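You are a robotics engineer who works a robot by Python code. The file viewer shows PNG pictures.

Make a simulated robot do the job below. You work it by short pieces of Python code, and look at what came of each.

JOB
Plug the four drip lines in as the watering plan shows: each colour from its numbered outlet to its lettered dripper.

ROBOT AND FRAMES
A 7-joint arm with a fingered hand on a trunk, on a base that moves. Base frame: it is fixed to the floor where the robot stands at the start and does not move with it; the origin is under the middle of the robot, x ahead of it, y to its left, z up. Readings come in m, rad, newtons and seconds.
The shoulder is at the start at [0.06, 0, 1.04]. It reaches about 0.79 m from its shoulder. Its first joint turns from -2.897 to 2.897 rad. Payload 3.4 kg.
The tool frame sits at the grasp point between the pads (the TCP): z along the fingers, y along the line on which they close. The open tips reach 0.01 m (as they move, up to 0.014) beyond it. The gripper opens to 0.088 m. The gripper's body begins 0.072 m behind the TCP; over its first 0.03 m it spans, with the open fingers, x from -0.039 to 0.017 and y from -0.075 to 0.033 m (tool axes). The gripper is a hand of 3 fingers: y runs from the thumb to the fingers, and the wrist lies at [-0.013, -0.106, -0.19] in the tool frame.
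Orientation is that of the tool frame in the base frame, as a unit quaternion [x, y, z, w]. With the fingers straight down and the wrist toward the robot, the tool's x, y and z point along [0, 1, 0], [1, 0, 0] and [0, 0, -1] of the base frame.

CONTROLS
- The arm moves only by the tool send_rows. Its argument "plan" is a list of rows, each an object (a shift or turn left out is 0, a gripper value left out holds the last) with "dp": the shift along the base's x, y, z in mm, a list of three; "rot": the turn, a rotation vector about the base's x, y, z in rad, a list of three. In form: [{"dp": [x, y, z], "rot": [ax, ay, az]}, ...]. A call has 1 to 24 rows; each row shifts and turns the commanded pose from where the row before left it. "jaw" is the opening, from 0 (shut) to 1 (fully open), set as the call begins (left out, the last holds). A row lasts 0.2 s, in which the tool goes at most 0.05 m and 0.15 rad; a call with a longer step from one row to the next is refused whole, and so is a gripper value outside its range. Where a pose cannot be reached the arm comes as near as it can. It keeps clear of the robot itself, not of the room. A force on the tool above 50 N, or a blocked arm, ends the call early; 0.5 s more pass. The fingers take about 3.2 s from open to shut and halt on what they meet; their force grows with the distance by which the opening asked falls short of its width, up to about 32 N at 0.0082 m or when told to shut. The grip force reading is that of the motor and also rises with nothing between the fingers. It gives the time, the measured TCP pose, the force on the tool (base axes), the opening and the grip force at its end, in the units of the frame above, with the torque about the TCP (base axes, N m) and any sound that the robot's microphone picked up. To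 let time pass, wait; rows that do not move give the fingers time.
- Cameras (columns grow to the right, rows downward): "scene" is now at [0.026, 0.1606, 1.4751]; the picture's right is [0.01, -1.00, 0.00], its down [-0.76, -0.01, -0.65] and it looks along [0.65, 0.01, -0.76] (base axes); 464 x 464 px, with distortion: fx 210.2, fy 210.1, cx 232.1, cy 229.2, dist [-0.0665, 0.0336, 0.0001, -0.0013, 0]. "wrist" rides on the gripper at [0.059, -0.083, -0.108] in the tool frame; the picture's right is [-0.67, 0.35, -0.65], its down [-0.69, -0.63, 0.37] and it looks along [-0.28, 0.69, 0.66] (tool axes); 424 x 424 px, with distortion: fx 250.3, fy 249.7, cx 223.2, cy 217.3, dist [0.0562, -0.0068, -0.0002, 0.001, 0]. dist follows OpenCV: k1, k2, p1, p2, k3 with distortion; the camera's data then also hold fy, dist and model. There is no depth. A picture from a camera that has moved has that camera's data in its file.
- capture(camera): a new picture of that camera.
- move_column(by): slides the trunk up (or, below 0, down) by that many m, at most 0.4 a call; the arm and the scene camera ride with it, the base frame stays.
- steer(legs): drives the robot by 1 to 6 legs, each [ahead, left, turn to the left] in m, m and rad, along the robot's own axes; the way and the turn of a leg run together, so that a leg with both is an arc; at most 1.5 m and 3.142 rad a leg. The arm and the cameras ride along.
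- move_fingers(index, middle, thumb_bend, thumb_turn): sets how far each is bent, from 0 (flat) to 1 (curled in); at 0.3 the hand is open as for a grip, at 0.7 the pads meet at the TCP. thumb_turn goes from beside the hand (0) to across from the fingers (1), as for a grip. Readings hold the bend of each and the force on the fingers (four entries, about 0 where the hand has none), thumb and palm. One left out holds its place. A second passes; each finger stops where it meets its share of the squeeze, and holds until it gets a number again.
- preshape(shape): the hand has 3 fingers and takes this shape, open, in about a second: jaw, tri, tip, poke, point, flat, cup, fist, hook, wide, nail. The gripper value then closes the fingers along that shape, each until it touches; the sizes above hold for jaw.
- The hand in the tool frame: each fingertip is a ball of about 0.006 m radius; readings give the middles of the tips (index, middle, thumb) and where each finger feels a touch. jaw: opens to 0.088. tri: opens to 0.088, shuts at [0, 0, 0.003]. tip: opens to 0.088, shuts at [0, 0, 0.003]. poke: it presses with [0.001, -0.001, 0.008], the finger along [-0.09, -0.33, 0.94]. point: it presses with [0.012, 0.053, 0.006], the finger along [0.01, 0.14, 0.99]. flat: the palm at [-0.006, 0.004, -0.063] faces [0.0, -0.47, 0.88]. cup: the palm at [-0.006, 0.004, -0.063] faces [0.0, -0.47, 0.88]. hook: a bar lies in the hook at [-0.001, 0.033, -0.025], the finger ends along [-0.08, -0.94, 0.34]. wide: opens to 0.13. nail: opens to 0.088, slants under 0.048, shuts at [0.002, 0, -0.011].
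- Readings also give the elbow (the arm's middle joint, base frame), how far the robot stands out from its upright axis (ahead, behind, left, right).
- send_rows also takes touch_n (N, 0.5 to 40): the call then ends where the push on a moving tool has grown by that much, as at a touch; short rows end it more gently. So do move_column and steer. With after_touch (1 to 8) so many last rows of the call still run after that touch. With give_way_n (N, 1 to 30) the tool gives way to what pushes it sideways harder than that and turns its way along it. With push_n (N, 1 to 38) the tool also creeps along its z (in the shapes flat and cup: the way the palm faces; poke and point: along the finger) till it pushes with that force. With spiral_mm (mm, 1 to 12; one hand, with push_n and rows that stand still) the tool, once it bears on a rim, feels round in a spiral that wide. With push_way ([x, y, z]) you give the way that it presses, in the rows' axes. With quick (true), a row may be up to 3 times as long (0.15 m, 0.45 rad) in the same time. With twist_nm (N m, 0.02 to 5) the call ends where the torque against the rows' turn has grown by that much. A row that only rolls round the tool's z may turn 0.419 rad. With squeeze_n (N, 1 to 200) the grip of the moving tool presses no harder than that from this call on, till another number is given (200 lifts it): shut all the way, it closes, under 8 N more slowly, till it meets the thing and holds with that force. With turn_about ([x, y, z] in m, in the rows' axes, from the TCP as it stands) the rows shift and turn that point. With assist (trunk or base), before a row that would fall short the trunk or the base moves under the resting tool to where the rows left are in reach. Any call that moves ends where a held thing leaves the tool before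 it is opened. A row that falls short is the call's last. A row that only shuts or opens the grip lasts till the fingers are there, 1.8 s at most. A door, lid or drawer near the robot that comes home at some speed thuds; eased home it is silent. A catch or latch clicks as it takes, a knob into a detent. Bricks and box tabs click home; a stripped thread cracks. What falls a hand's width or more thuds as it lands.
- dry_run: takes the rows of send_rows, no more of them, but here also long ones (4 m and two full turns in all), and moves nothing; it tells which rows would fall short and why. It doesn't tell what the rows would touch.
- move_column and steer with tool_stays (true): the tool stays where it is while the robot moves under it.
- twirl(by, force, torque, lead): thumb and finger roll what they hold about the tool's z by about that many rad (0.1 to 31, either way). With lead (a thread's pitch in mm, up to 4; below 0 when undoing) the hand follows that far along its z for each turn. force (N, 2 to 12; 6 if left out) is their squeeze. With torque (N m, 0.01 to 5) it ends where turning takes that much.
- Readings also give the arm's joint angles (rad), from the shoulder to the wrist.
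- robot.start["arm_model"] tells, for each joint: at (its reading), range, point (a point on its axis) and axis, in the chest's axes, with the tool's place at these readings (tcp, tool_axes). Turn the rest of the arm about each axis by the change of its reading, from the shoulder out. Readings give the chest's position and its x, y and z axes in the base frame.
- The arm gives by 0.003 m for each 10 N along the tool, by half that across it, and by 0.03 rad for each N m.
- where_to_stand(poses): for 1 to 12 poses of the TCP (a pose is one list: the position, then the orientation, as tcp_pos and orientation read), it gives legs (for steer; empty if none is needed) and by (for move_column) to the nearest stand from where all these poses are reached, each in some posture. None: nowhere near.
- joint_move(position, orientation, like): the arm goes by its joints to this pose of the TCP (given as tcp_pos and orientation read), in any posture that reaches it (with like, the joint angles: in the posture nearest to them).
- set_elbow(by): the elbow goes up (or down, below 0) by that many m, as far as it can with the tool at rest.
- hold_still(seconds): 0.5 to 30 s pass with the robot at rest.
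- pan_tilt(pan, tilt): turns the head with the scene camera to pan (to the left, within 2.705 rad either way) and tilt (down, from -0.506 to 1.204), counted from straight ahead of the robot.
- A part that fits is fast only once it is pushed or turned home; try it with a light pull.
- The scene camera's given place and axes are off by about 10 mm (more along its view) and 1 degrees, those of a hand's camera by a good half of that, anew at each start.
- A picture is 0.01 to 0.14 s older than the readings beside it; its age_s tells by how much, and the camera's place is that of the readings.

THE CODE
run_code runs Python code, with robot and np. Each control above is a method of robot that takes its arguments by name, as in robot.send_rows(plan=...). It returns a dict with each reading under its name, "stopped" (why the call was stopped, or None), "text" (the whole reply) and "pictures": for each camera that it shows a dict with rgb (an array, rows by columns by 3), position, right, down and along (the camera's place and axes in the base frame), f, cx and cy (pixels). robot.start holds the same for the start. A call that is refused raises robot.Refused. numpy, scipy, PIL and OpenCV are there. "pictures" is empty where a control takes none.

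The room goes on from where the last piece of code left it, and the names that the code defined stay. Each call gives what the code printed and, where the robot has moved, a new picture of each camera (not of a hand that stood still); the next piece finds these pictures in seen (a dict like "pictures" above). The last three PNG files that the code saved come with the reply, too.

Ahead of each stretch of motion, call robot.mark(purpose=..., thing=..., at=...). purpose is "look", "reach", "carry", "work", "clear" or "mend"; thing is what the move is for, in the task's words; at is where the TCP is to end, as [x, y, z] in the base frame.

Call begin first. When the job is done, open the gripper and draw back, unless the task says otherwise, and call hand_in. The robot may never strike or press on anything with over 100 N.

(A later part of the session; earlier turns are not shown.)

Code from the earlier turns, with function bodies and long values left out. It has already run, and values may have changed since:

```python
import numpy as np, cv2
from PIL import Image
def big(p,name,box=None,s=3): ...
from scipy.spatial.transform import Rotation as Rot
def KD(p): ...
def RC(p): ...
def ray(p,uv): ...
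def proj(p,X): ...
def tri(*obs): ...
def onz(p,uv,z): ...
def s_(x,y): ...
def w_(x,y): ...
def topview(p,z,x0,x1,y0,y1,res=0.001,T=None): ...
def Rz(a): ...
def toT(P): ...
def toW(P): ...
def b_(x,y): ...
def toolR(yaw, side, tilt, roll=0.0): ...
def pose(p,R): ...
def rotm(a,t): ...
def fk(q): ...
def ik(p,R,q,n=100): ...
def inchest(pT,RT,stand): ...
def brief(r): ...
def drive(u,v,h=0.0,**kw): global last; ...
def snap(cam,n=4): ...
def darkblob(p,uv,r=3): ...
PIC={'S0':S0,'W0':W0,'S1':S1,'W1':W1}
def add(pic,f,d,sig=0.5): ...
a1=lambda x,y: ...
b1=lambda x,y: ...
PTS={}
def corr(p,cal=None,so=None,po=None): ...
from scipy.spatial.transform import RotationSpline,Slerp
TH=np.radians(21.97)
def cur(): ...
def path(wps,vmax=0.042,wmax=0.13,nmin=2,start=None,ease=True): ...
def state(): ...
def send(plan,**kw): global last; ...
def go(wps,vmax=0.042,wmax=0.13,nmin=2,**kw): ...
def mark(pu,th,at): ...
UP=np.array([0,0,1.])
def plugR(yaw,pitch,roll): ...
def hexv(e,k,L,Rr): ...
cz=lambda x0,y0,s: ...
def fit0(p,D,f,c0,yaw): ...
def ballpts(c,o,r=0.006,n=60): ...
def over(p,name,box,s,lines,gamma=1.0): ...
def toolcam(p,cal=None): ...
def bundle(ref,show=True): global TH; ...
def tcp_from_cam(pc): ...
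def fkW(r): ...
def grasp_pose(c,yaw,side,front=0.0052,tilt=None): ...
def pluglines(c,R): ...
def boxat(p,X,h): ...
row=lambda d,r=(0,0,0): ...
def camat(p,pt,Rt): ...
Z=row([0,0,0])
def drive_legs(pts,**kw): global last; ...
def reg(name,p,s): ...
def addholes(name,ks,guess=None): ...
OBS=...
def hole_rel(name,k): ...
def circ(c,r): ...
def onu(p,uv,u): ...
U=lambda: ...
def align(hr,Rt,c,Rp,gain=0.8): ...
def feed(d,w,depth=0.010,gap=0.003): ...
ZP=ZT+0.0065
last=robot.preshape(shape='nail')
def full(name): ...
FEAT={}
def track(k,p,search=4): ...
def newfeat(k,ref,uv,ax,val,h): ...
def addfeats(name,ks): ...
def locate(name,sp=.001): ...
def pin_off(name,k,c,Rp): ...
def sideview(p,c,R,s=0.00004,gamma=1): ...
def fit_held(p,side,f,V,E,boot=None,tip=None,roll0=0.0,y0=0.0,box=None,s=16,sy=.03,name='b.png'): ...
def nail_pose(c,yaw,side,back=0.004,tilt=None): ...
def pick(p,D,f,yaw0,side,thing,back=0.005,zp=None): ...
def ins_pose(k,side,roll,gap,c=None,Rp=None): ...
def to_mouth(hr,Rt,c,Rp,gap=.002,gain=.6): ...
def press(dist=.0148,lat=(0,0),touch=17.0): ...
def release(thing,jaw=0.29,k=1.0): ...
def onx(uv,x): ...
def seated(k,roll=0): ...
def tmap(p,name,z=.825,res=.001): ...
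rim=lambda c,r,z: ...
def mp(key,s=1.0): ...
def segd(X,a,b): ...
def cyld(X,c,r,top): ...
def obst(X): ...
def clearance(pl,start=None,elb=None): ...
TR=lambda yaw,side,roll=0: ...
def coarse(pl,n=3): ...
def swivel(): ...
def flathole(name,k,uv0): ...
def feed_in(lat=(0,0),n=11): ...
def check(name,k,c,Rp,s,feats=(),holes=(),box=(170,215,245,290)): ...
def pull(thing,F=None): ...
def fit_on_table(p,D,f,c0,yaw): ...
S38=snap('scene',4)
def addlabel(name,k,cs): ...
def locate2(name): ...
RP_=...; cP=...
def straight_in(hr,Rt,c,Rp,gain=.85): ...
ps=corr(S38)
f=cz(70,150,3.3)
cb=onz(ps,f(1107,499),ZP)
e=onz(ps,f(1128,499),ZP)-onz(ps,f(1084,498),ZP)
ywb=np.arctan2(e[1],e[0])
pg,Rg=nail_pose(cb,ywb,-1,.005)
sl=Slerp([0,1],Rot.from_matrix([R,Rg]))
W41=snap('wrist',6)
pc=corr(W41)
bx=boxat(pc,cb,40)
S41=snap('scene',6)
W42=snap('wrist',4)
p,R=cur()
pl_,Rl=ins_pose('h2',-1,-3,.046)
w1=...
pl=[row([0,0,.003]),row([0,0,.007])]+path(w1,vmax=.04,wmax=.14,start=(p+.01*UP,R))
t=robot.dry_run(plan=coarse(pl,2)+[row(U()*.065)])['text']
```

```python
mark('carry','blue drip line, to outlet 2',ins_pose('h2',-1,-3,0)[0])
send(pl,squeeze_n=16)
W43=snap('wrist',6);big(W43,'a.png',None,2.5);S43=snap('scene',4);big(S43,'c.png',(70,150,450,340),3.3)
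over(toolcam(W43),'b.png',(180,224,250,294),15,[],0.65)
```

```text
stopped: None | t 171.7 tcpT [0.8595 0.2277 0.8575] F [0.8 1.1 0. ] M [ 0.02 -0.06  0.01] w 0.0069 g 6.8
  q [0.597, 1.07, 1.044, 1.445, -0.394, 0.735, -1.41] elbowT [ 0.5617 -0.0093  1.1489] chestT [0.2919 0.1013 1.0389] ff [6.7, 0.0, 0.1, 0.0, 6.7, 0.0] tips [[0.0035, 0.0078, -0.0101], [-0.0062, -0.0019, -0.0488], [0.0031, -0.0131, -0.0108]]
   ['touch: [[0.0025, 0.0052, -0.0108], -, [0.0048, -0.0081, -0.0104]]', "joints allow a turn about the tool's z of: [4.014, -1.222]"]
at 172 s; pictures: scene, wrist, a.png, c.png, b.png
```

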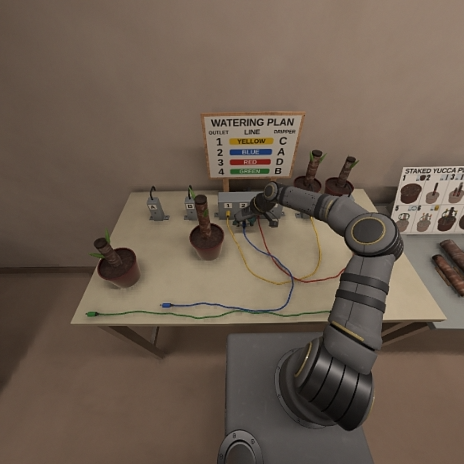

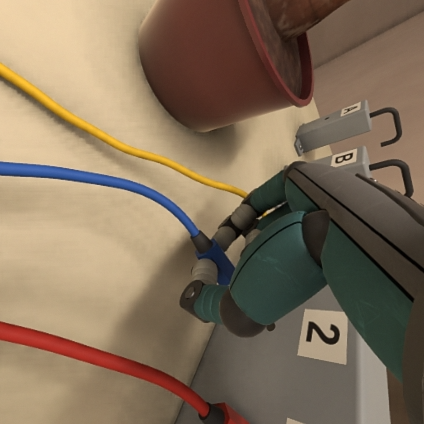

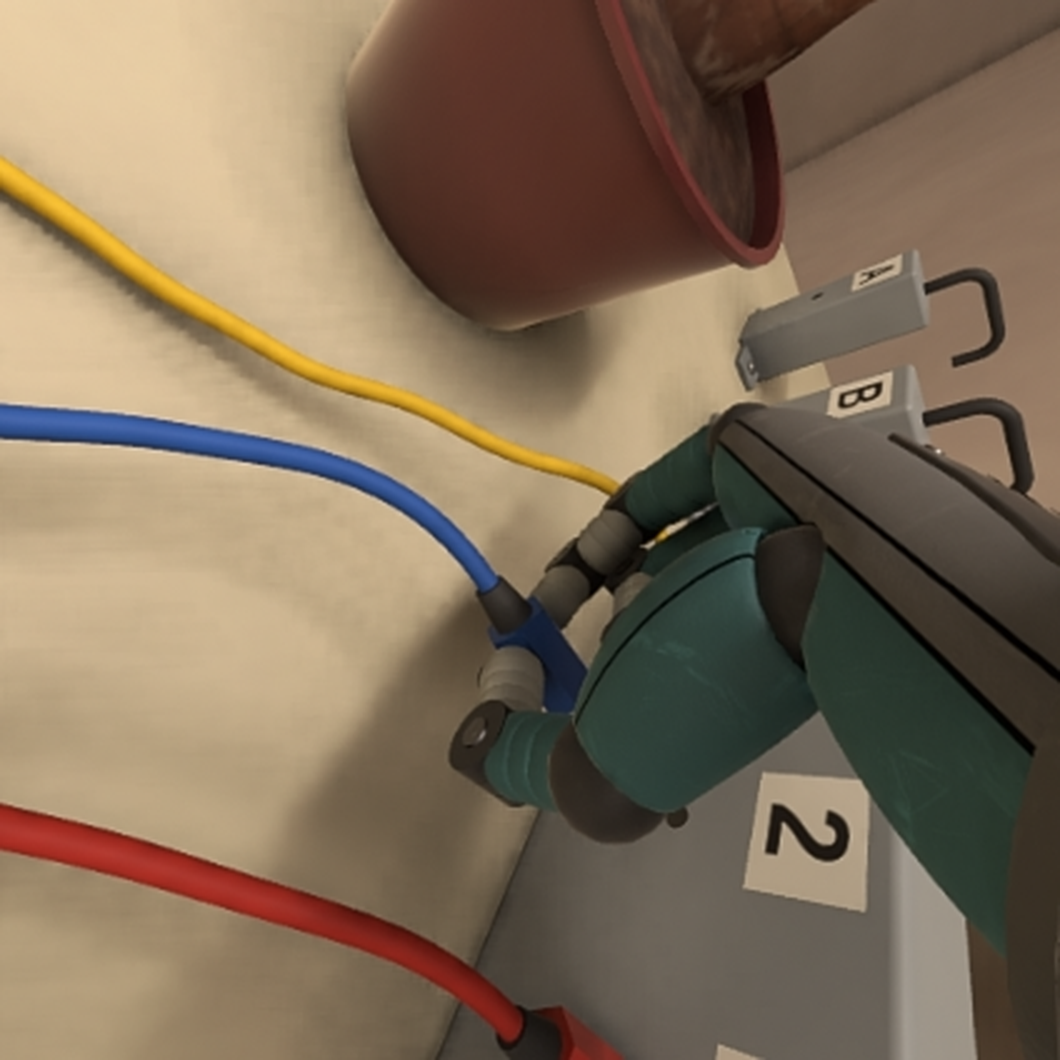

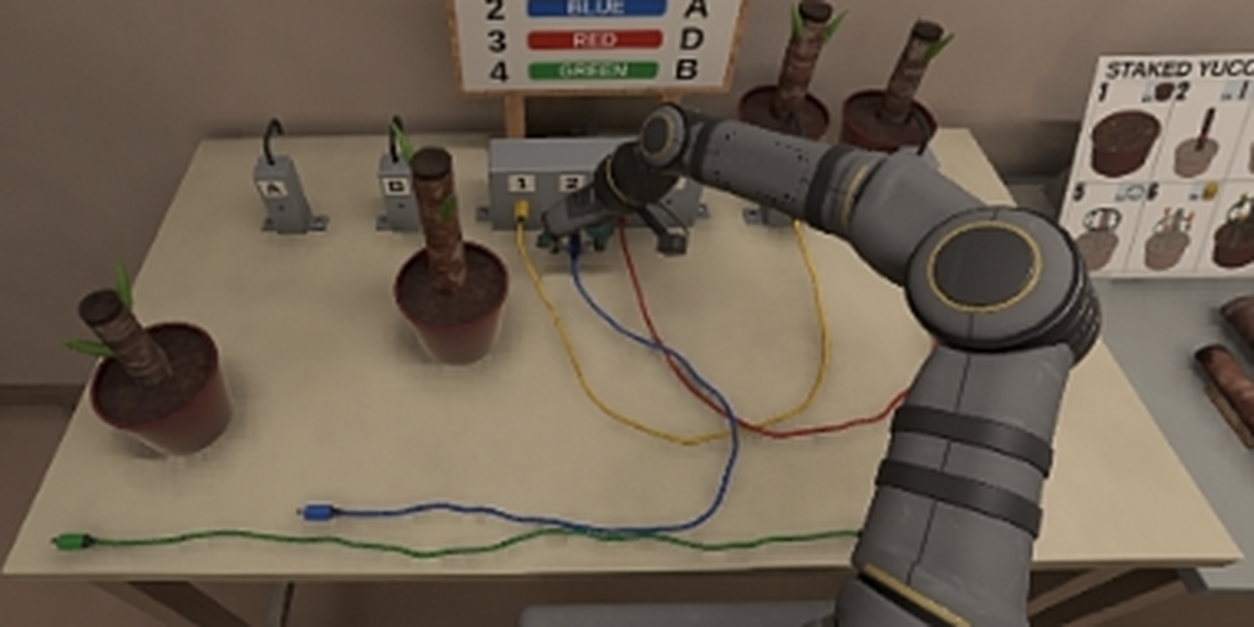

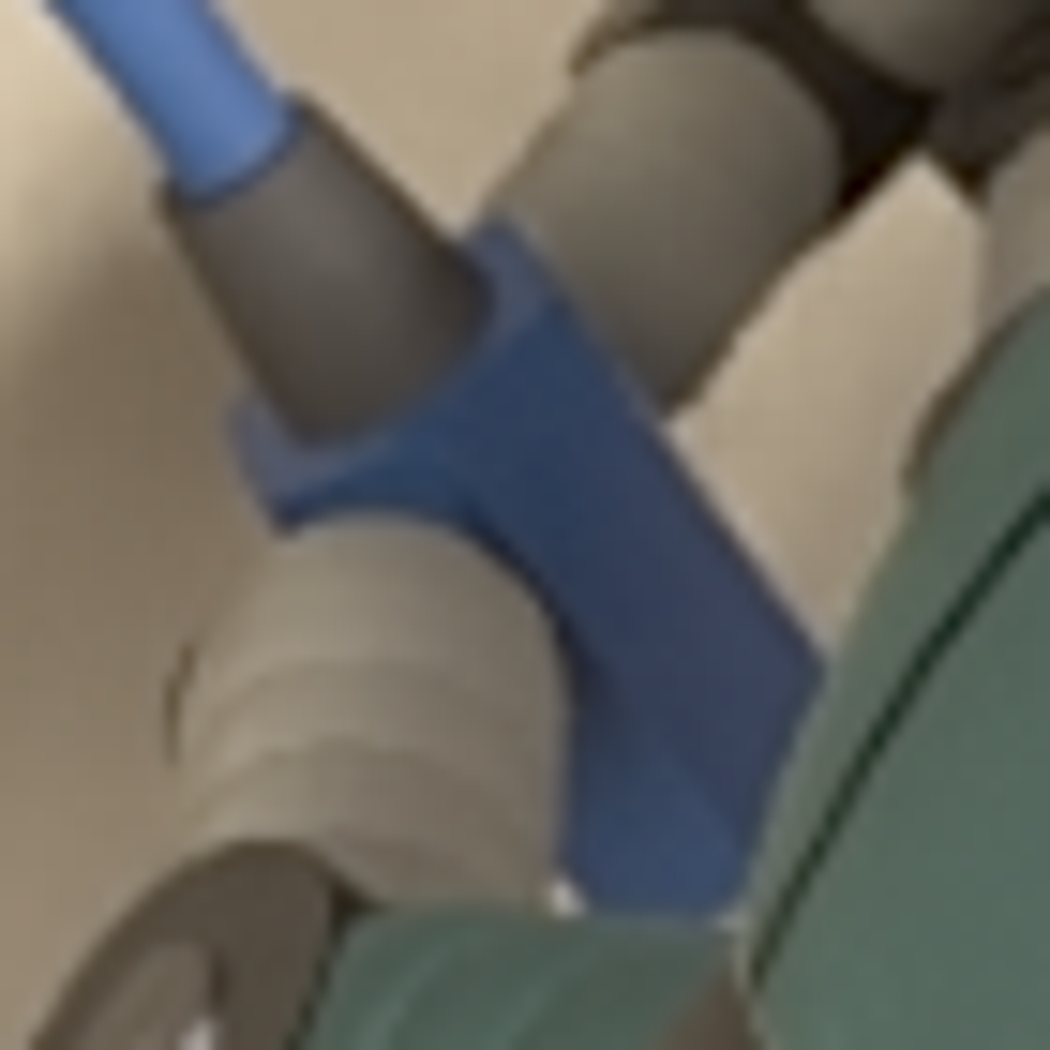

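```python
reg('W43',W43,4);f=cz(0,0,2.5);addholes('W43',['hA']);OBS.append(('W43','h2',f(677,817),.5))
addlabel('W43','h2',{(1,0):f(763,772),(-1,0):f(744,888),(-1,1):f(865,912)});addlabel('W43','h3',{(1,0):f(719,1045)});locate2('W43')
cP,RP_=fit_held(W43,-1,cz(180,224,15),{(-1,4):(222,412),(-1,3):(268,512),(-1,1):(562,290),(-1,0):(502,212)},[(0,(668,422)),(1,(826,662)),(3,(558,865)),(3,(588,910)),(2,(745,850))],boot=(227,140),y0=-.002,roll0=.3,box=(180,224,250,294),s=15)
hr,Rt=pin_off('W43','h2',cP,RP_)
print('manifold top',onu(full('W43'),f(897,960),toT(PTS['h2'])[0]+.001)-toT(PTS['h2']))
for k,uv in {'L2_-1_1':f(865,912),'L2_-1_0':f(744,888),'L3_1_0':f(719,1045)}.items(): FEAT[k]=('W43',tuple(proj(full('W43'),PTS[k])[0]),'u',.0035)
assert np.abs(toT(Rt@RP_[:,0])[1:]).max()<.08
mark('work','blue drip line, into outlet 2',ins_pose('h2',-1,-3,-.009,cP)[0])
to_mouth(hr,Rt,cP,RP_)
hr,Rt=check('W44','h2',cP,RP_,4,feats=['L2_-1_1'],holes=['hA'],box=(178,220,253,295));big(PIC['W44'],'c.png',None,2.5)
```

```text
W43 hA [326.5 118. ] [-1.3  0.1] -28.0 | 
po [-0.   0.9  1.2  0.8  0.1 -0.8] res 0.32
held: c [-1.8 -1.9 -9.4] yaw,pitch,roll [-0.2 -0.7 17.6] res [-0.  -0.1 -0.9 -0.6  0.1  0.3  0.9 -0.6 -0.4  1.3 -1.2 -0.1  0.4  0.   0.6  0.2 -0.1]
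hole - pin (mm) [44.4  1.2  2.2] axis [ 0.9998 -0.0063  0.0169]
manifold top [ 0.001  -0.022   0.0526]
stopped: None | t 174.1 tcpT [0.9009 0.2268 0.8601] F [0.  0.1 0. ] M [ 0.03 -0.    0.03] w 0.0069 g 6.9
  q [0.459, 1.176, 1.016, 1.145, -0.396, 0.88, -1.452] elbowT [0.5847 0.0149 1.1228] chestT [0.2921 0.1014 1.0389] ff [7.0, 0.0, 0.0, 0.1, 6.9, 0.0] tips [[0.0035, 0.0078, -0.0101], [-0.0062, -0.0019, -0.0488], [0.0031, -0.0131, -0.0108]]
   ['touch: [[0.0025, 0.0049, -0.0113], -, [0.0032, -0.0093, -0.0105]]', "joints allow a turn about the tool's z of: [3.316, -0.524]"]
W44 hA [317.3  94. ] [ 2.1 -0.9] -21.0 | 
W44 L2_-1_1 [5.2 1.2] 0.99 | 
po [-0.3  0.3 -2.2 -1.8 -0.1 -0.3] res 0.16
hole - pin (mm) [ 2.8  0.2 -0.2] axis [ 1.    -0.004  0.008]
by reading [ 3.7  0.4 -0.2]
at 174 s; pictures: scene, wrist, b.png, a.png, c.png
```

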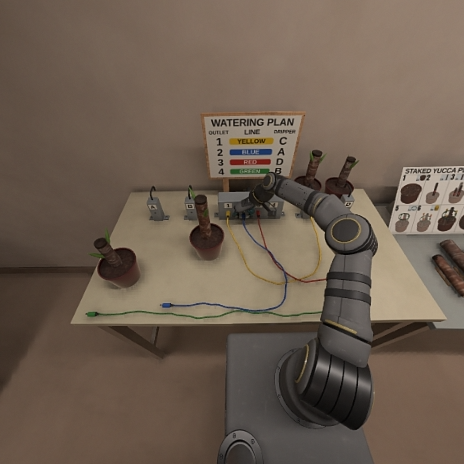

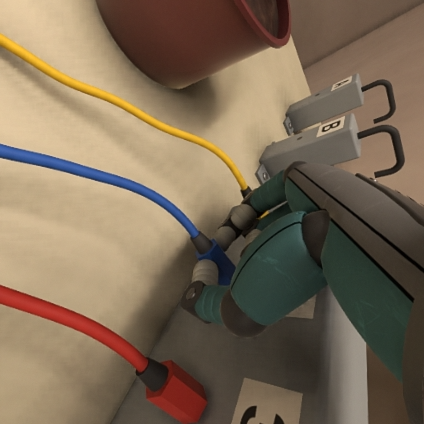

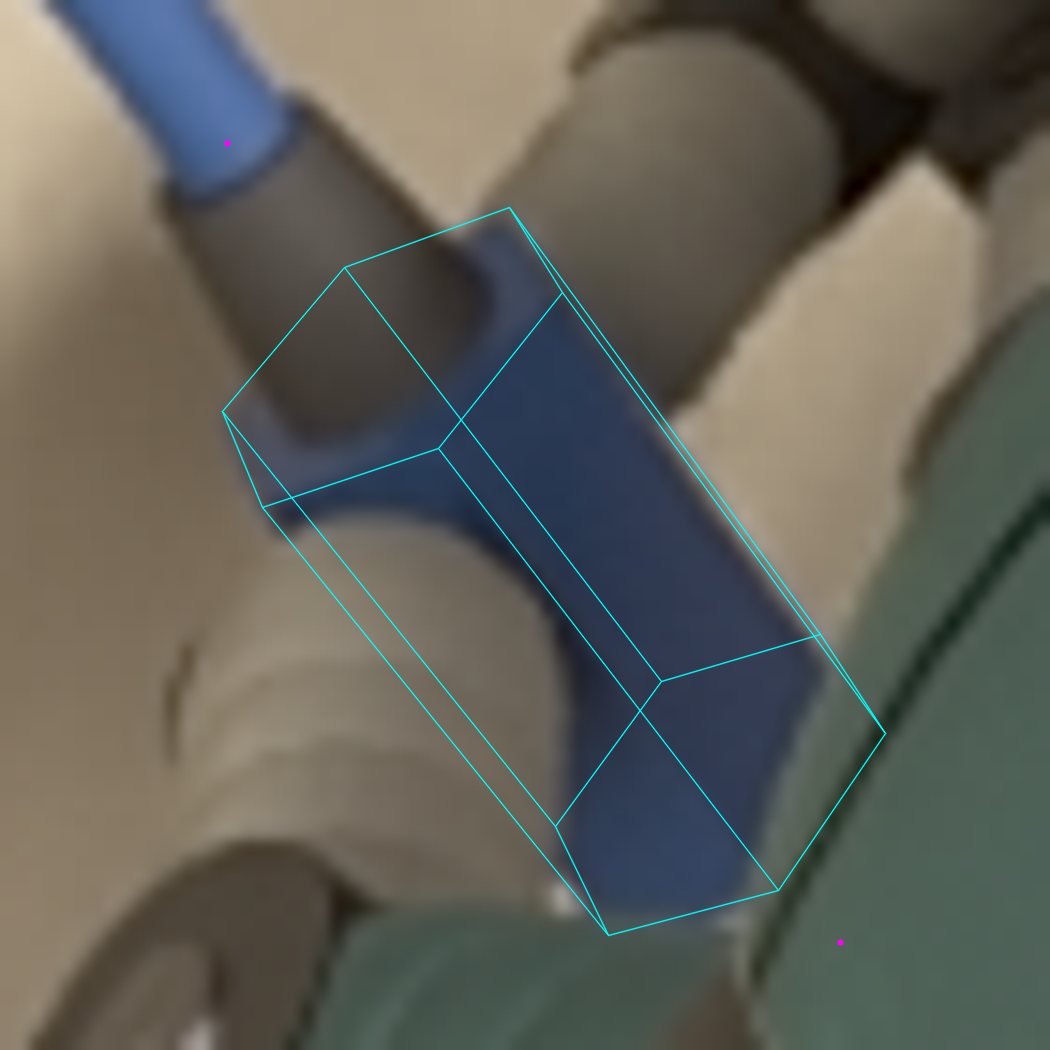

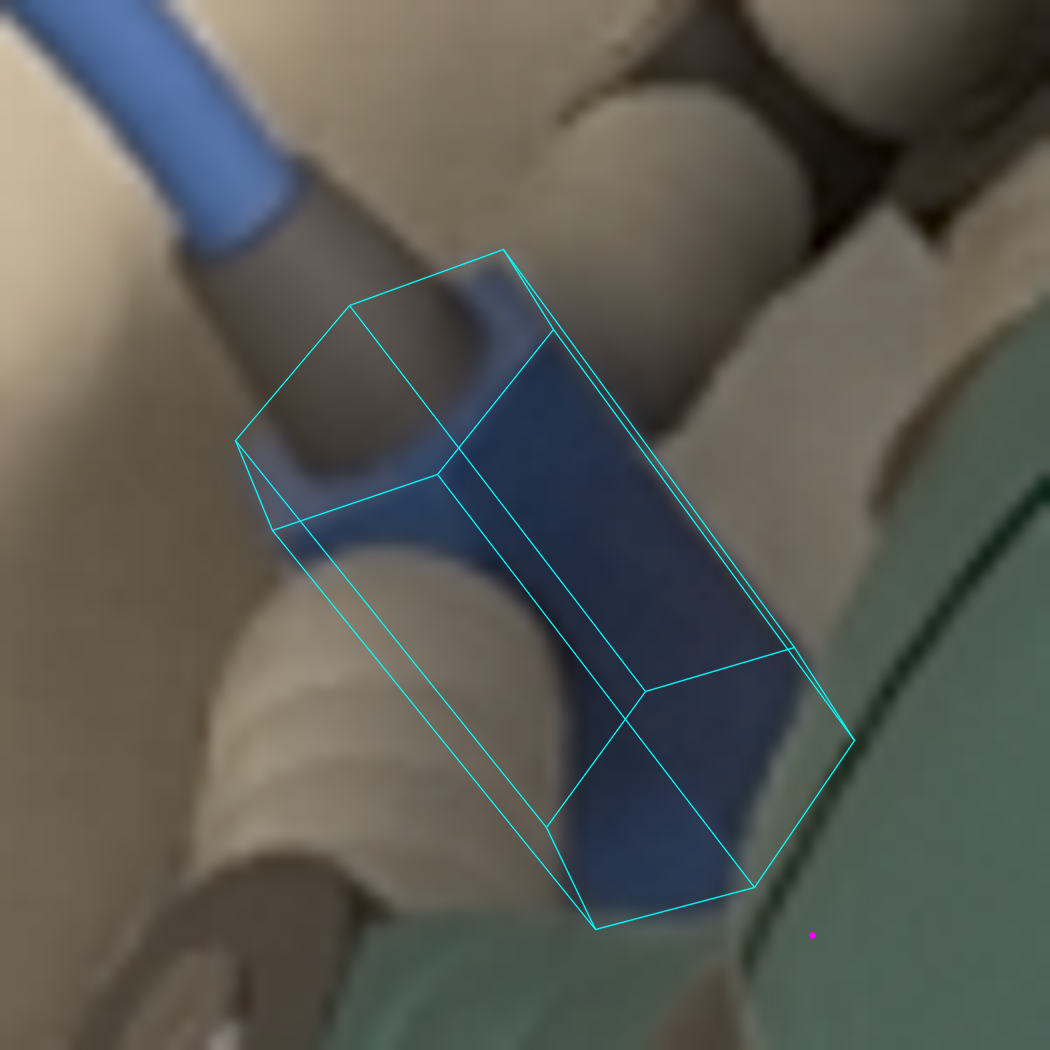

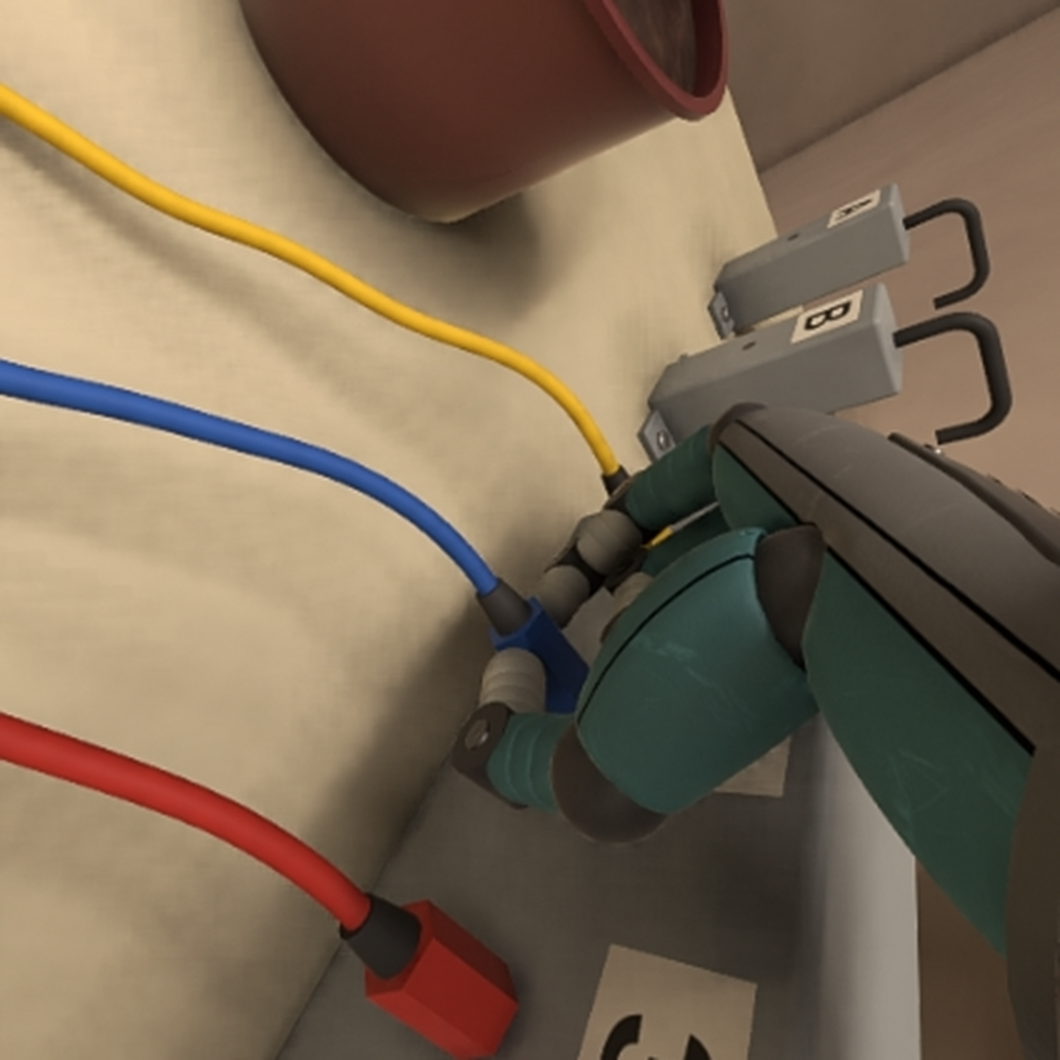

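```python
def pull(thing,F=None):
    F=toT(last['contact_force'])[0] if F is None else F;d=(3.0-F)*.00060
    mark('work',thing,cur()[0]-U()*.004)
    send([row(-U()*d*a) for a in ((.25,.25,.25,.15,.1) if d>.004 else (.5,.5))]+[Z]*2)
    mf=toT(last['mean force']);print('pull',mf);return mf[0]
feed_in((.0001,-.0003))
hr,Rt=check('W45','h2',cP,RP_,4,feats=['L3_1_0'],holes=['hA','hB'],box=(178,220,253,295));Image.open('a.png').save('b.png')
off=toT(hr-Rt@(cP+RP_[:,0]*.022))
if off[0]<-.0025 and last['grasp_force']>10:
    if press(.0148,(0,-.0010),17.0): pull('blue drip line, light pull at outlet 2')
    check('W46','h2',cP,RP_,4,feats=['L3_1_0'],holes=['hA','hB'],box=(178,220,253,295))
```

```text
stopped: None | t 176.9 tcpT [0.9099 0.2272 0.8608] F [-1.9 -1.9 -0.8] M [ 0.02 -0.02 -0.06] w 0.0072 g 16.0
  q [0.429, 1.201, 1.011, 1.079, -0.398, 0.908, -1.463] elbowT [0.5914 0.0243 1.1162] chestT [0.2918 0.1011 1.0389] ff [12.4, 0.0, 0.0, 0.1, 14.5, 0.0] tips [[0.0044, 0.0081, -0.0111], [-0.0062, -0.0019, -0.0488], [0.0018, -0.0117, -0.0125]]
   ['touch: [[0.0053, 0.0042, -0.0105], -, [0.0031, -0.0092, -0.0106]]', "joints allow a turn about the tool's z of: [3.316, -0.349]"]
W45 hA [315.5  88.1] [ 0.6 -0. ] -18.0 | W45 hB [296.5 130.7] [0.3 0.3] -18.0 | 
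W45 L3_1_0 [-1.   0.2] 0.01 | 
po [-0.4  0.2 -0.1 -1.  -0.2  0.1] res 0.44
hole - pin (mm) [-5.2  0.8  0.1] axis [ 0.9999 -0.0065  0.0083]
by reading [-5.3  0.1 -0.9]
stopped: stopped in row 15: the force on the tool changed by as much as was asked; the commanded pose now lies on the row's line, as far along as the tool got | t 180.9 tcpT [0.9169 0.228  0.8598] F [-6.3 -0.5 -0.2] M [ 0.02 -0.05  0.03] w 0.0064 g 24.0
  q [0.387, 1.232, 1.005, 0.991, -0.398, 0.951, -1.487] elbowT [0.5956 0.0313 1.1097] chestT [0.2914 0.1014 1.039 ] ff [21.7, 0.2, 0.1, 0.0, 22.7, 0.0] tips [[0.0026, 0.0077, -0.0097], [-0.0062, -0.0019, -0.0488], [0.0035, -0.0107, -0.0124]]
   ['touch: [[0.002, 0.0058, -0.0092], -, [0.0033, -0.008, -0.0104]]', "joints allow a turn about the tool's z of: [3.142, -0.349]", 'heard: snap', "stopped in row 15: the force on the tool changed by as much as was asked; the commanded pose now lies on the row's line, as far along as the tool got"]
stopped: None | t 182.9 tcpT [0.9144 0.2272 0.8594] F [4.4 0.8 0.6] M [0.01 0.03 0.02] w 0.0063 g 24.2
  q [0.407, 1.218, 1.004, 1.03, -0.396, 0.932, -1.477] elbowT [0.5903 0.0287 1.1104] chestT [0.2925 0.1014 1.0389] ff [17.5, 0.1, 0.0, 0.0, 17.4, 0.0] tips [[0.0026, 0.0077, -0.0097], [-0.0062, -0.0019, -0.0488], [0.0023, -0.0112, -0.0111]]
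   ['mean force: [2.13, 1.14, 0.49]', 'touch: [[0.0014, 0.0053, -0.0084], -, [0.0026, -0.0085, -0.0102]]', "joints allow a turn about the tool's z of: [3.316, -0.349]"]
pull [2.3951 0.3161 0.49  ]
W46 hA [315.5  85.7] [-1.1 -0. ] -15.0 | W46 hB [297.5 126.9] [-0.1 -0.2] -17.0 | 
W46 L3_1_0 [-2.9  2.5] -0.05 | 
po [ 0.2 -0.2 -0.   1.3  0.4 -0.5] res 1.13
hole - pin (mm) [-9.7  1.8  1.8] axis [ 1.    -0.001  0.006]
by reading [-9.8 -0.1  0.5]
at 183 s; pictures: scene, wrist, b.png, a.png
```

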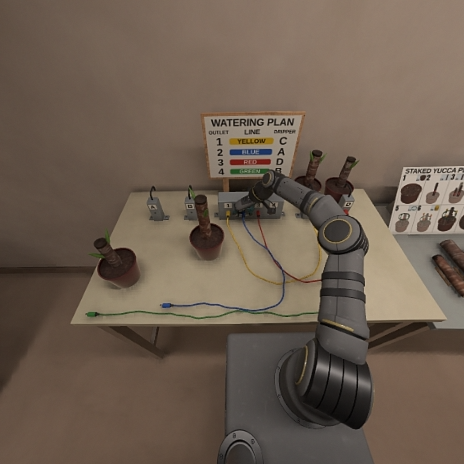

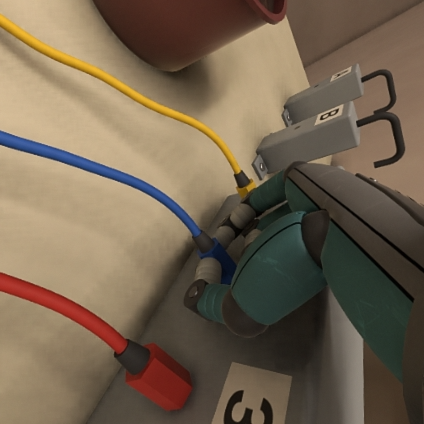

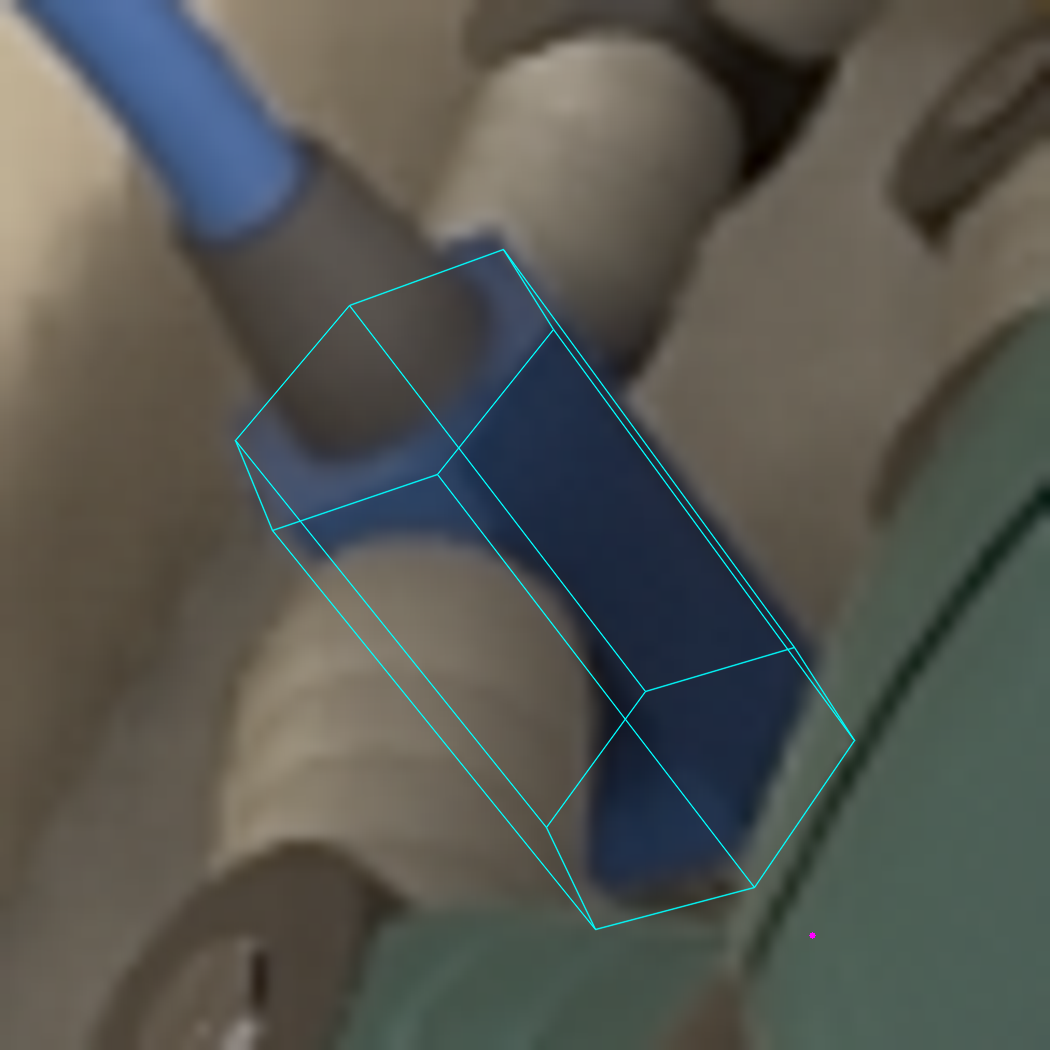

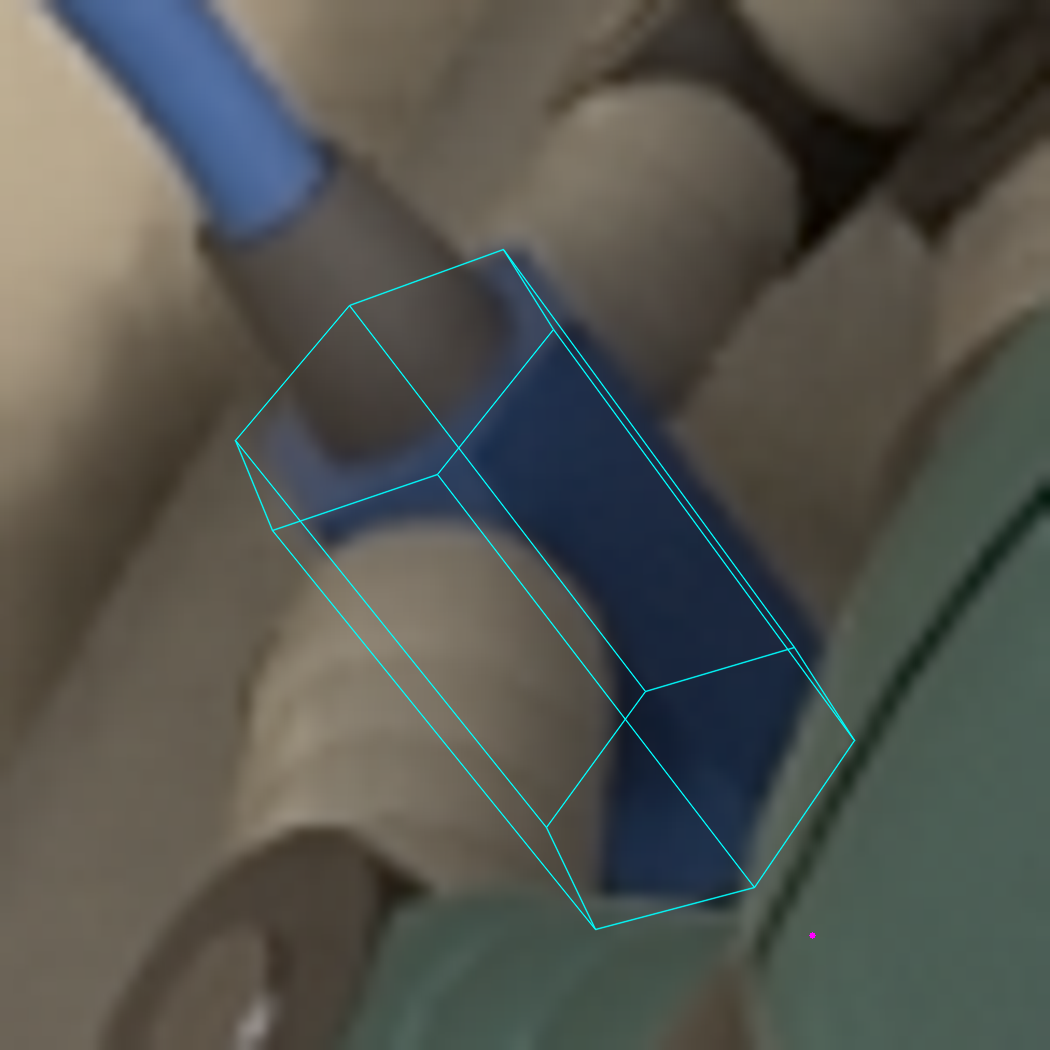

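```python
release('blue drip line at outlet 2',jaw=0.25)
ps=corr(S41);im=topview(ps,ZP,.48,1.0,-.4,.8,.001,T=toW)
def plug_scene(p,c0,col,h=.03):
    c0=toT(c0);res=.0005;im=topview(p,ZP+.001,c0[0]-h,c0[0]+h,c0[1]-h,c0[1]+h,res,T=toW).astype(float)
    ch={'g':im[...,1]-im[...,0],'b':im[...,2]-im[...,0]}[col];w=np.clip(ch-.45*ch.max(),0,None)
    n,lab=cv2.connectedComponents((w>0).astype(np.uint8));k=max(range(1,n),key=lambda i:w[lab==i].sum());w=w*(lab==k)
    I,J=np.mgrid[:w.shape[0],:w.shape[1]];P=np.c_[(c0[0]+h-I*res).ravel(),(c0[1]+h-J*res).ravel()];w=w.ravel();m=w@P/w.sum()
    e=np.linalg.eigh(((P-m).T*w)@(P-m))[1][:,1];print('plug',m,np.degrees(np.arctan2(e[1],e[0])));return toW(np.r_[m,ZP]),np.arctan2(e[1],e[0])
cg,a=plug_scene(ps,PTS['gR'],'g');ywg=TH+(a if a<0 else a-np.pi)
pg,Rg=nail_pose(cg,ywg,-1,.005);p,R=cur();sl=Slerp([0,1],Rot.from_matrix([R,Rg]))
sh=toW([.011,.12,0])
pl=path([(toW([.83,.15,.94]),sl(.12).as_matrix()),(toW([.66,-.10,.925]),sl(.7).as_matrix()),(pg-sh+toW([.004,-.004,.05]),Rg)],vmax=.042,wmax=.14);print(len(pl))
t=robot.dry_run(plan=pl+[row(toW([-.004,.004,-.02])),row([0,0,-.032])])['text'];print(t);assert 'every row' in t
mark('reach','green drip line, right plug',pg);send(pl,jaw=0.29)
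drive_legs([(.303,.221)])
W47=snap('wrist',6);pc=corr(W47);bx=boxat(pc,cg,40);print(bx);over(pc,'a.png',bx,12,[],.8)
S47=snap('scene',6);tmap(corr(S47),'b.png')
```

```text
stopped: None | t 185.2 tcpT [0.9027 0.2308 0.8933] F [0.5 1.  0.2] M [-0.05 -0.01  0.02] w 0.0229 g 0.1
  q [0.45, 1.119, 1.03, 1.121, -0.372, 0.941, -1.431] elbowT [0.5829 0.0222 1.1382] chestT [0.2921 0.1014 1.0389] ff [0.0, 0.0, 0.0, 0.0, 0.1, 0.0] tips [[0.0022, 0.0167, -0.0106], [-0.0068, -0.0035, -0.0401], [0.0019, -0.0176, -0.0117]]
   ["joints allow a turn about the tool's z of: [3.316, -0.524]"]
plug [ 0.5333 -0.049 ] 95.02147429329646
16
every row is in reach
fingertips at the last pose, as now bent (base frame): [[0.562, 0.036, 0.826], [0.545, 0.026, 0.858], [0.53, 0.021, 0.828]]
stopped: None | t 189.7 tcpT [ 0.5262 -0.1741  0.868 ] F [-0.2  0.1 -0.2] M [-0.04  0.03  0.01] w 0.0258 g 0.2
  q [2.688, 0.592, 1.445, 2.457, 0.101, 0.279, -1.628] elbowT [0.2328 0.0053 1.2543] chestT [0.2898 0.0991 1.0392] ff [0.1, 0.1, 0.0, 0.0, 0.0, 0.1] tips [[0.0012, 0.0198, -0.0097], [-0.0068, -0.0035, -0.0401], [0.0021, -0.0188, -0.0128]]
   ["joints allow a turn about the tool's z of: [0.175, -3.142]"]
stopped: None | t 191.7 tcpT [ 0.5381 -0.0539  0.8688] F [-0.8 -0.1 -0.3] M [ 0.03 -0.    0.04] w 0.0258 g 0.1
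  q [2.69, 0.56, 1.442, 2.459, 0.208, 0.286, -1.723] elbowT [0.2525 0.1292 1.2581] chestT [0.3029 0.2217 1.0381] ff [0.1, 0.0, 0.0, 0.0, 0.0, 0.0] tips [[0.0012, 0.0198, -0.0097], [-0.0068, -0.0035, -0.0401], [0.0021, -0.0188, -0.0128]]
base [0.3034 0.2193 0.    ] -0.0022057558430293445 [0.286, 0.262, 0.271, 0.301]
(110, 229, 190, 309)
at 192 s; pictures: scene, wrist, a.png, b.png
```

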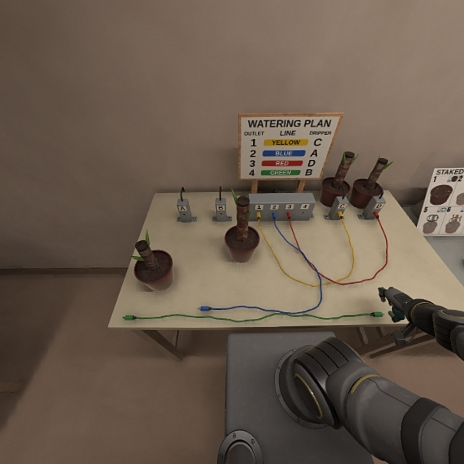

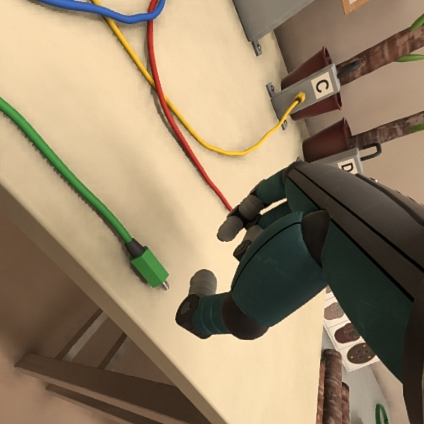

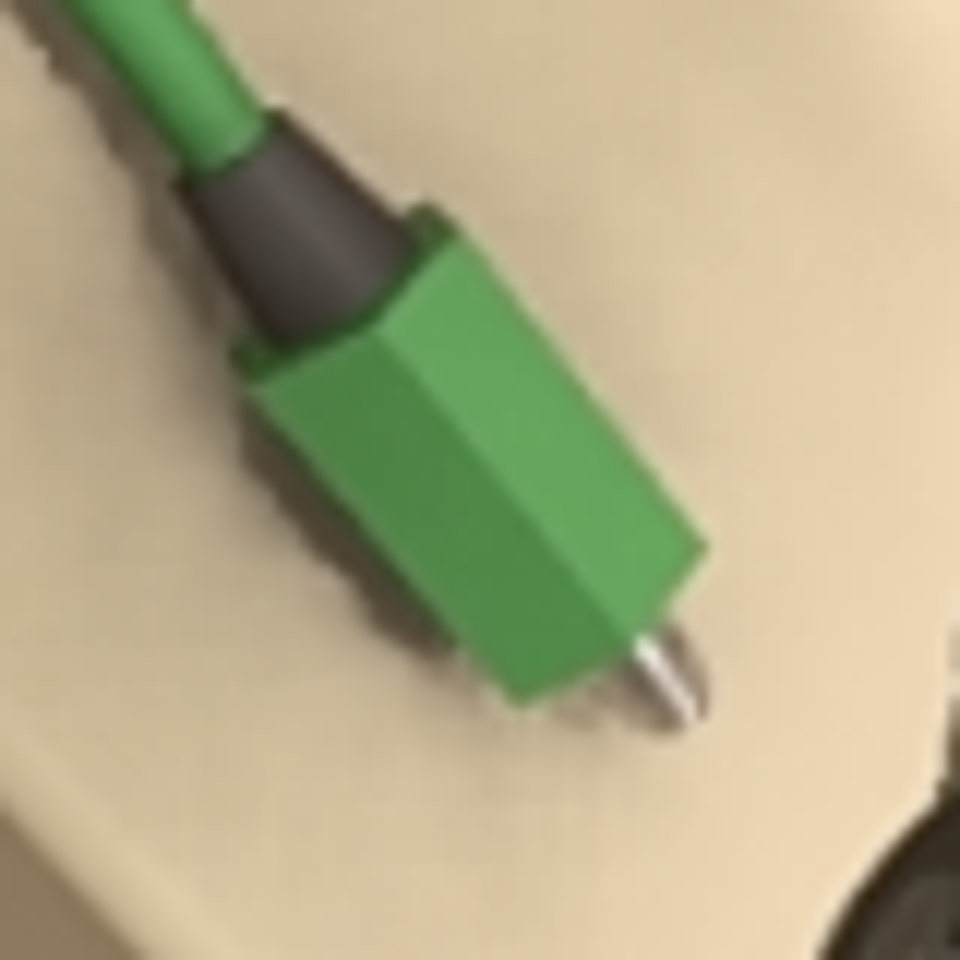

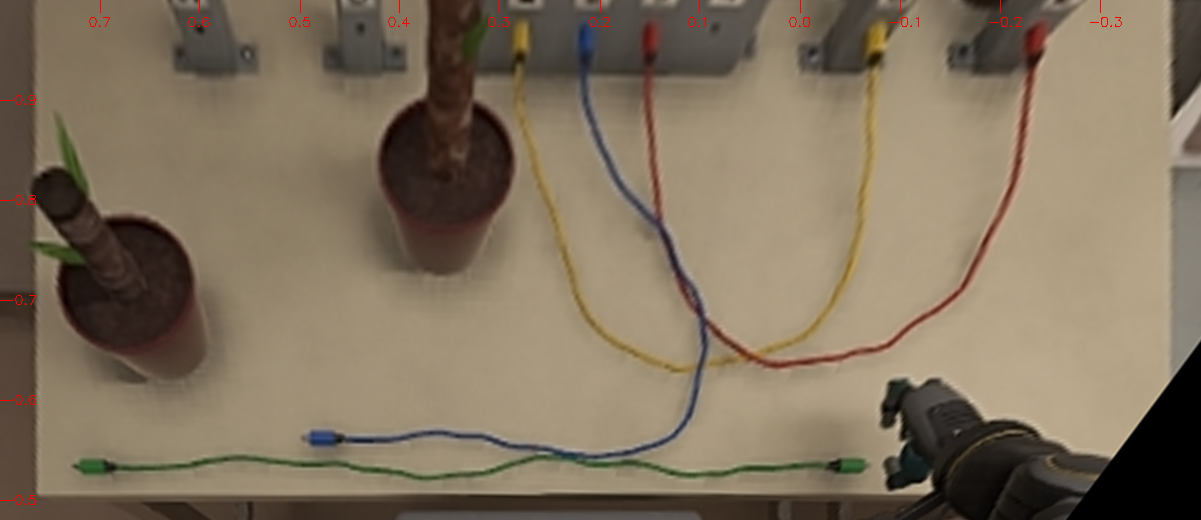

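```python
def pick(p,D,f,yaw0,side,thing,back=0.005,zp=None):
    pc=corr(p);pt,Rt=tcp_from_cam(pc);pz=np.r_[pt[:2],(pt[2]+cur()[0][2])/2];pr=camat(p,pz,Rt)
    c,yw=fit_on_table(pr,D,f,np.r_[pz[:2],zp or ZP-.0008],yaw0)
    pg,Rg=nail_pose(c,yw,side,back);d=pg-pz;w=Rot.from_matrix(Rg@Rt.T).as_rotvec();print('d',toT(d),'w',w)
    assert np.linalg.norm(d[:2])<.012 and np.linalg.norm(w)<.2
    dz=d[2]+.0015
    pl=[row([d[0]*b,d[1]*b,dz*a],w*b) for a,b in((.15,.4),(.25,.4),(.25,.2),(.2,0),(.1,0),(.05,0))]+[row([0,0,-.001])]*8
    t=robot.dry_run(plan=pl)['text'];assert 'every row' in t,t
    mark('reach',thing,pg)
    send(pl,touch_n=2.0)
    assert last['stopped'] and abs(cur()[0][2]-pg[2])<.004
    send([Z]*2,push_n=3,push_way=[0,0,-1])
    send([Z]*4,jaw=0.0,squeeze_n=12,push_n=3,push_way=[0,0,-1])
reg('S47',S47,5);addholes('S47',['hA','hB','h4'])
pick(W47,{(-1,3):(247,392),(-1,2):(372,328),(-1,1):(462,232),(-1,0):(425,197),(-1,4):(227,352),'boot':(227,143),(1,3):(519,712),(1,2):(633,648),(1,1):(712,547)},cz(110,229,12),ywg,-1,'green drip line, right plug',back=.005)
W48=snap('wrist',4);over(toolcam(W48),'a.png',(160,200,290,345),8,[],0.7)
p,R=cur();pl_,Rl=ins_pose('h4',-1,-12,.049)
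w1=[(p+.025*UP,R),(toW([.64,-.025,.905]),TR(-62,-1)),(toW([.765,.04,.945]),TR(-25,-1,-6)),(toW([.825,.095,.915]),Rl),(pl_,Rl)]
pl=[row([0,0,.003]),row([0,0,.007])]+path(w1,vmax=.032,wmax=.14,start=(p+.01*UP,R));print(len(pl));clearance(pl+[row(U()*.03)]*2,elb=(-50,0))
t=robot.dry_run(plan=pl+[row(U()*.07)])['text'];print(t)
```

```text
S47 hA [183.6 214. ] [-0.1 -0.1] -24.0 | S47 hB [220.7 213.3] [-0.2 -0.2] -20.0 | S47 h4 [302.5 212.4] [-0. -0.] -13.0 | 
plugT [ 0.5344 -0.0474  0.827 ] yaw -90.0 scale 0.994 rms 0.23
d [-0.0042  0.0063 -0.0513] w [-0.0052  0.0017 -0.086 ]
stopped: stopped in row 11: the force on the tool changed by as much as was asked; the commanded pose now lies on the row's line, as far along as the tool got | t 195.9 tcpT [ 0.5365 -0.0479  0.8171] F [-0.5 -0.   2.4] M [-0.04 -0.04 -0.01] w 0.0252 g 0.1
  q [2.47, 0.644, 1.166, 2.513, 0.822, 0.054, -2.384] elbowT [0.2526 0.0937 1.2399] chestT [0.3036 0.2218 1.0386] ff [1.8, 0.1, 0.0, 0.0, 0.1, 0.0] tips [[0.0012, 0.0198, -0.0097], [-0.0068, -0.0035, -0.0401], [0.0021, -0.0188, -0.0128]]
   ['touch: [[0.0045, 0.0158, -0.0039], -, -]', "joints allow a turn about the tool's z of: [0.0, -3.316]", "stopped in row 11: the force on the tool changed by as much as was asked; the commanded pose now lies on the row's line, as far along as the tool got"]
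stopped: None | t 196.6 tcpT [ 0.5364 -0.0478  0.8171] F [ 0.7 -1.3  1.2] M [ 0.03 -0.    0.  ] w 0.0252 g 0.1
  q [2.47, 0.644, 1.166, 2.513, 0.822, 0.054, -2.384] elbowT [0.2526 0.0937 1.2399] chestT [0.3036 0.2218 1.0386] ff [2.0, 0.0, 0.0, 0.1, 0.0, 0.1] tips [[0.0012, 0.0198, -0.0097], [-0.0068, -0.0035, -0.0401], [0.0021, -0.0188, -0.0128]]
   ['mean force: [0.47, -0.37, 1.89]', 'touch: [[0.0042, 0.0165, -0.0039], -, -]', "joints allow a turn about the tool's z of: [0.0, -3.316]"]
stopped: None | t 199.6 tcpT [ 0.536  -0.0478  0.8167] F [-1.1 -0.4  2.7] M [ 0.02 -0.01 -0.01] w 0.0091 g 6.5
  q [2.47, 0.646, 1.164, 2.515, 0.82, 0.052, -2.384] elbowT [0.2526 0.0937 1.2399] chestT [0.3035 0.2219 1.0386] ff [7.0, 0.1, 0.0, 0.0, 6.1, 0.0] tips [[0.0034, 0.0095, -0.0109], [-0.0071, -0.0017, -0.0491], [0.0023, -0.0137, -0.0119]]
   ['mean force: [-0.06, -0.61, 2.74]', 'touch: [[0.003, 0.0045, -0.0105], -, [0.0036, -0.009, -0.0105]]', "joints allow a turn about the tool's z of: [0.0, -3.316]"]
19
{}
every row is in reach
fingertips at the last pose, as now bent (base frame): [[0.819, 0.434, 0.866], [0.82, 0.432, 0.907], [0.827, 0.415, 0.872]]
at 200 s; pictures: scene, wrist, a.png
```

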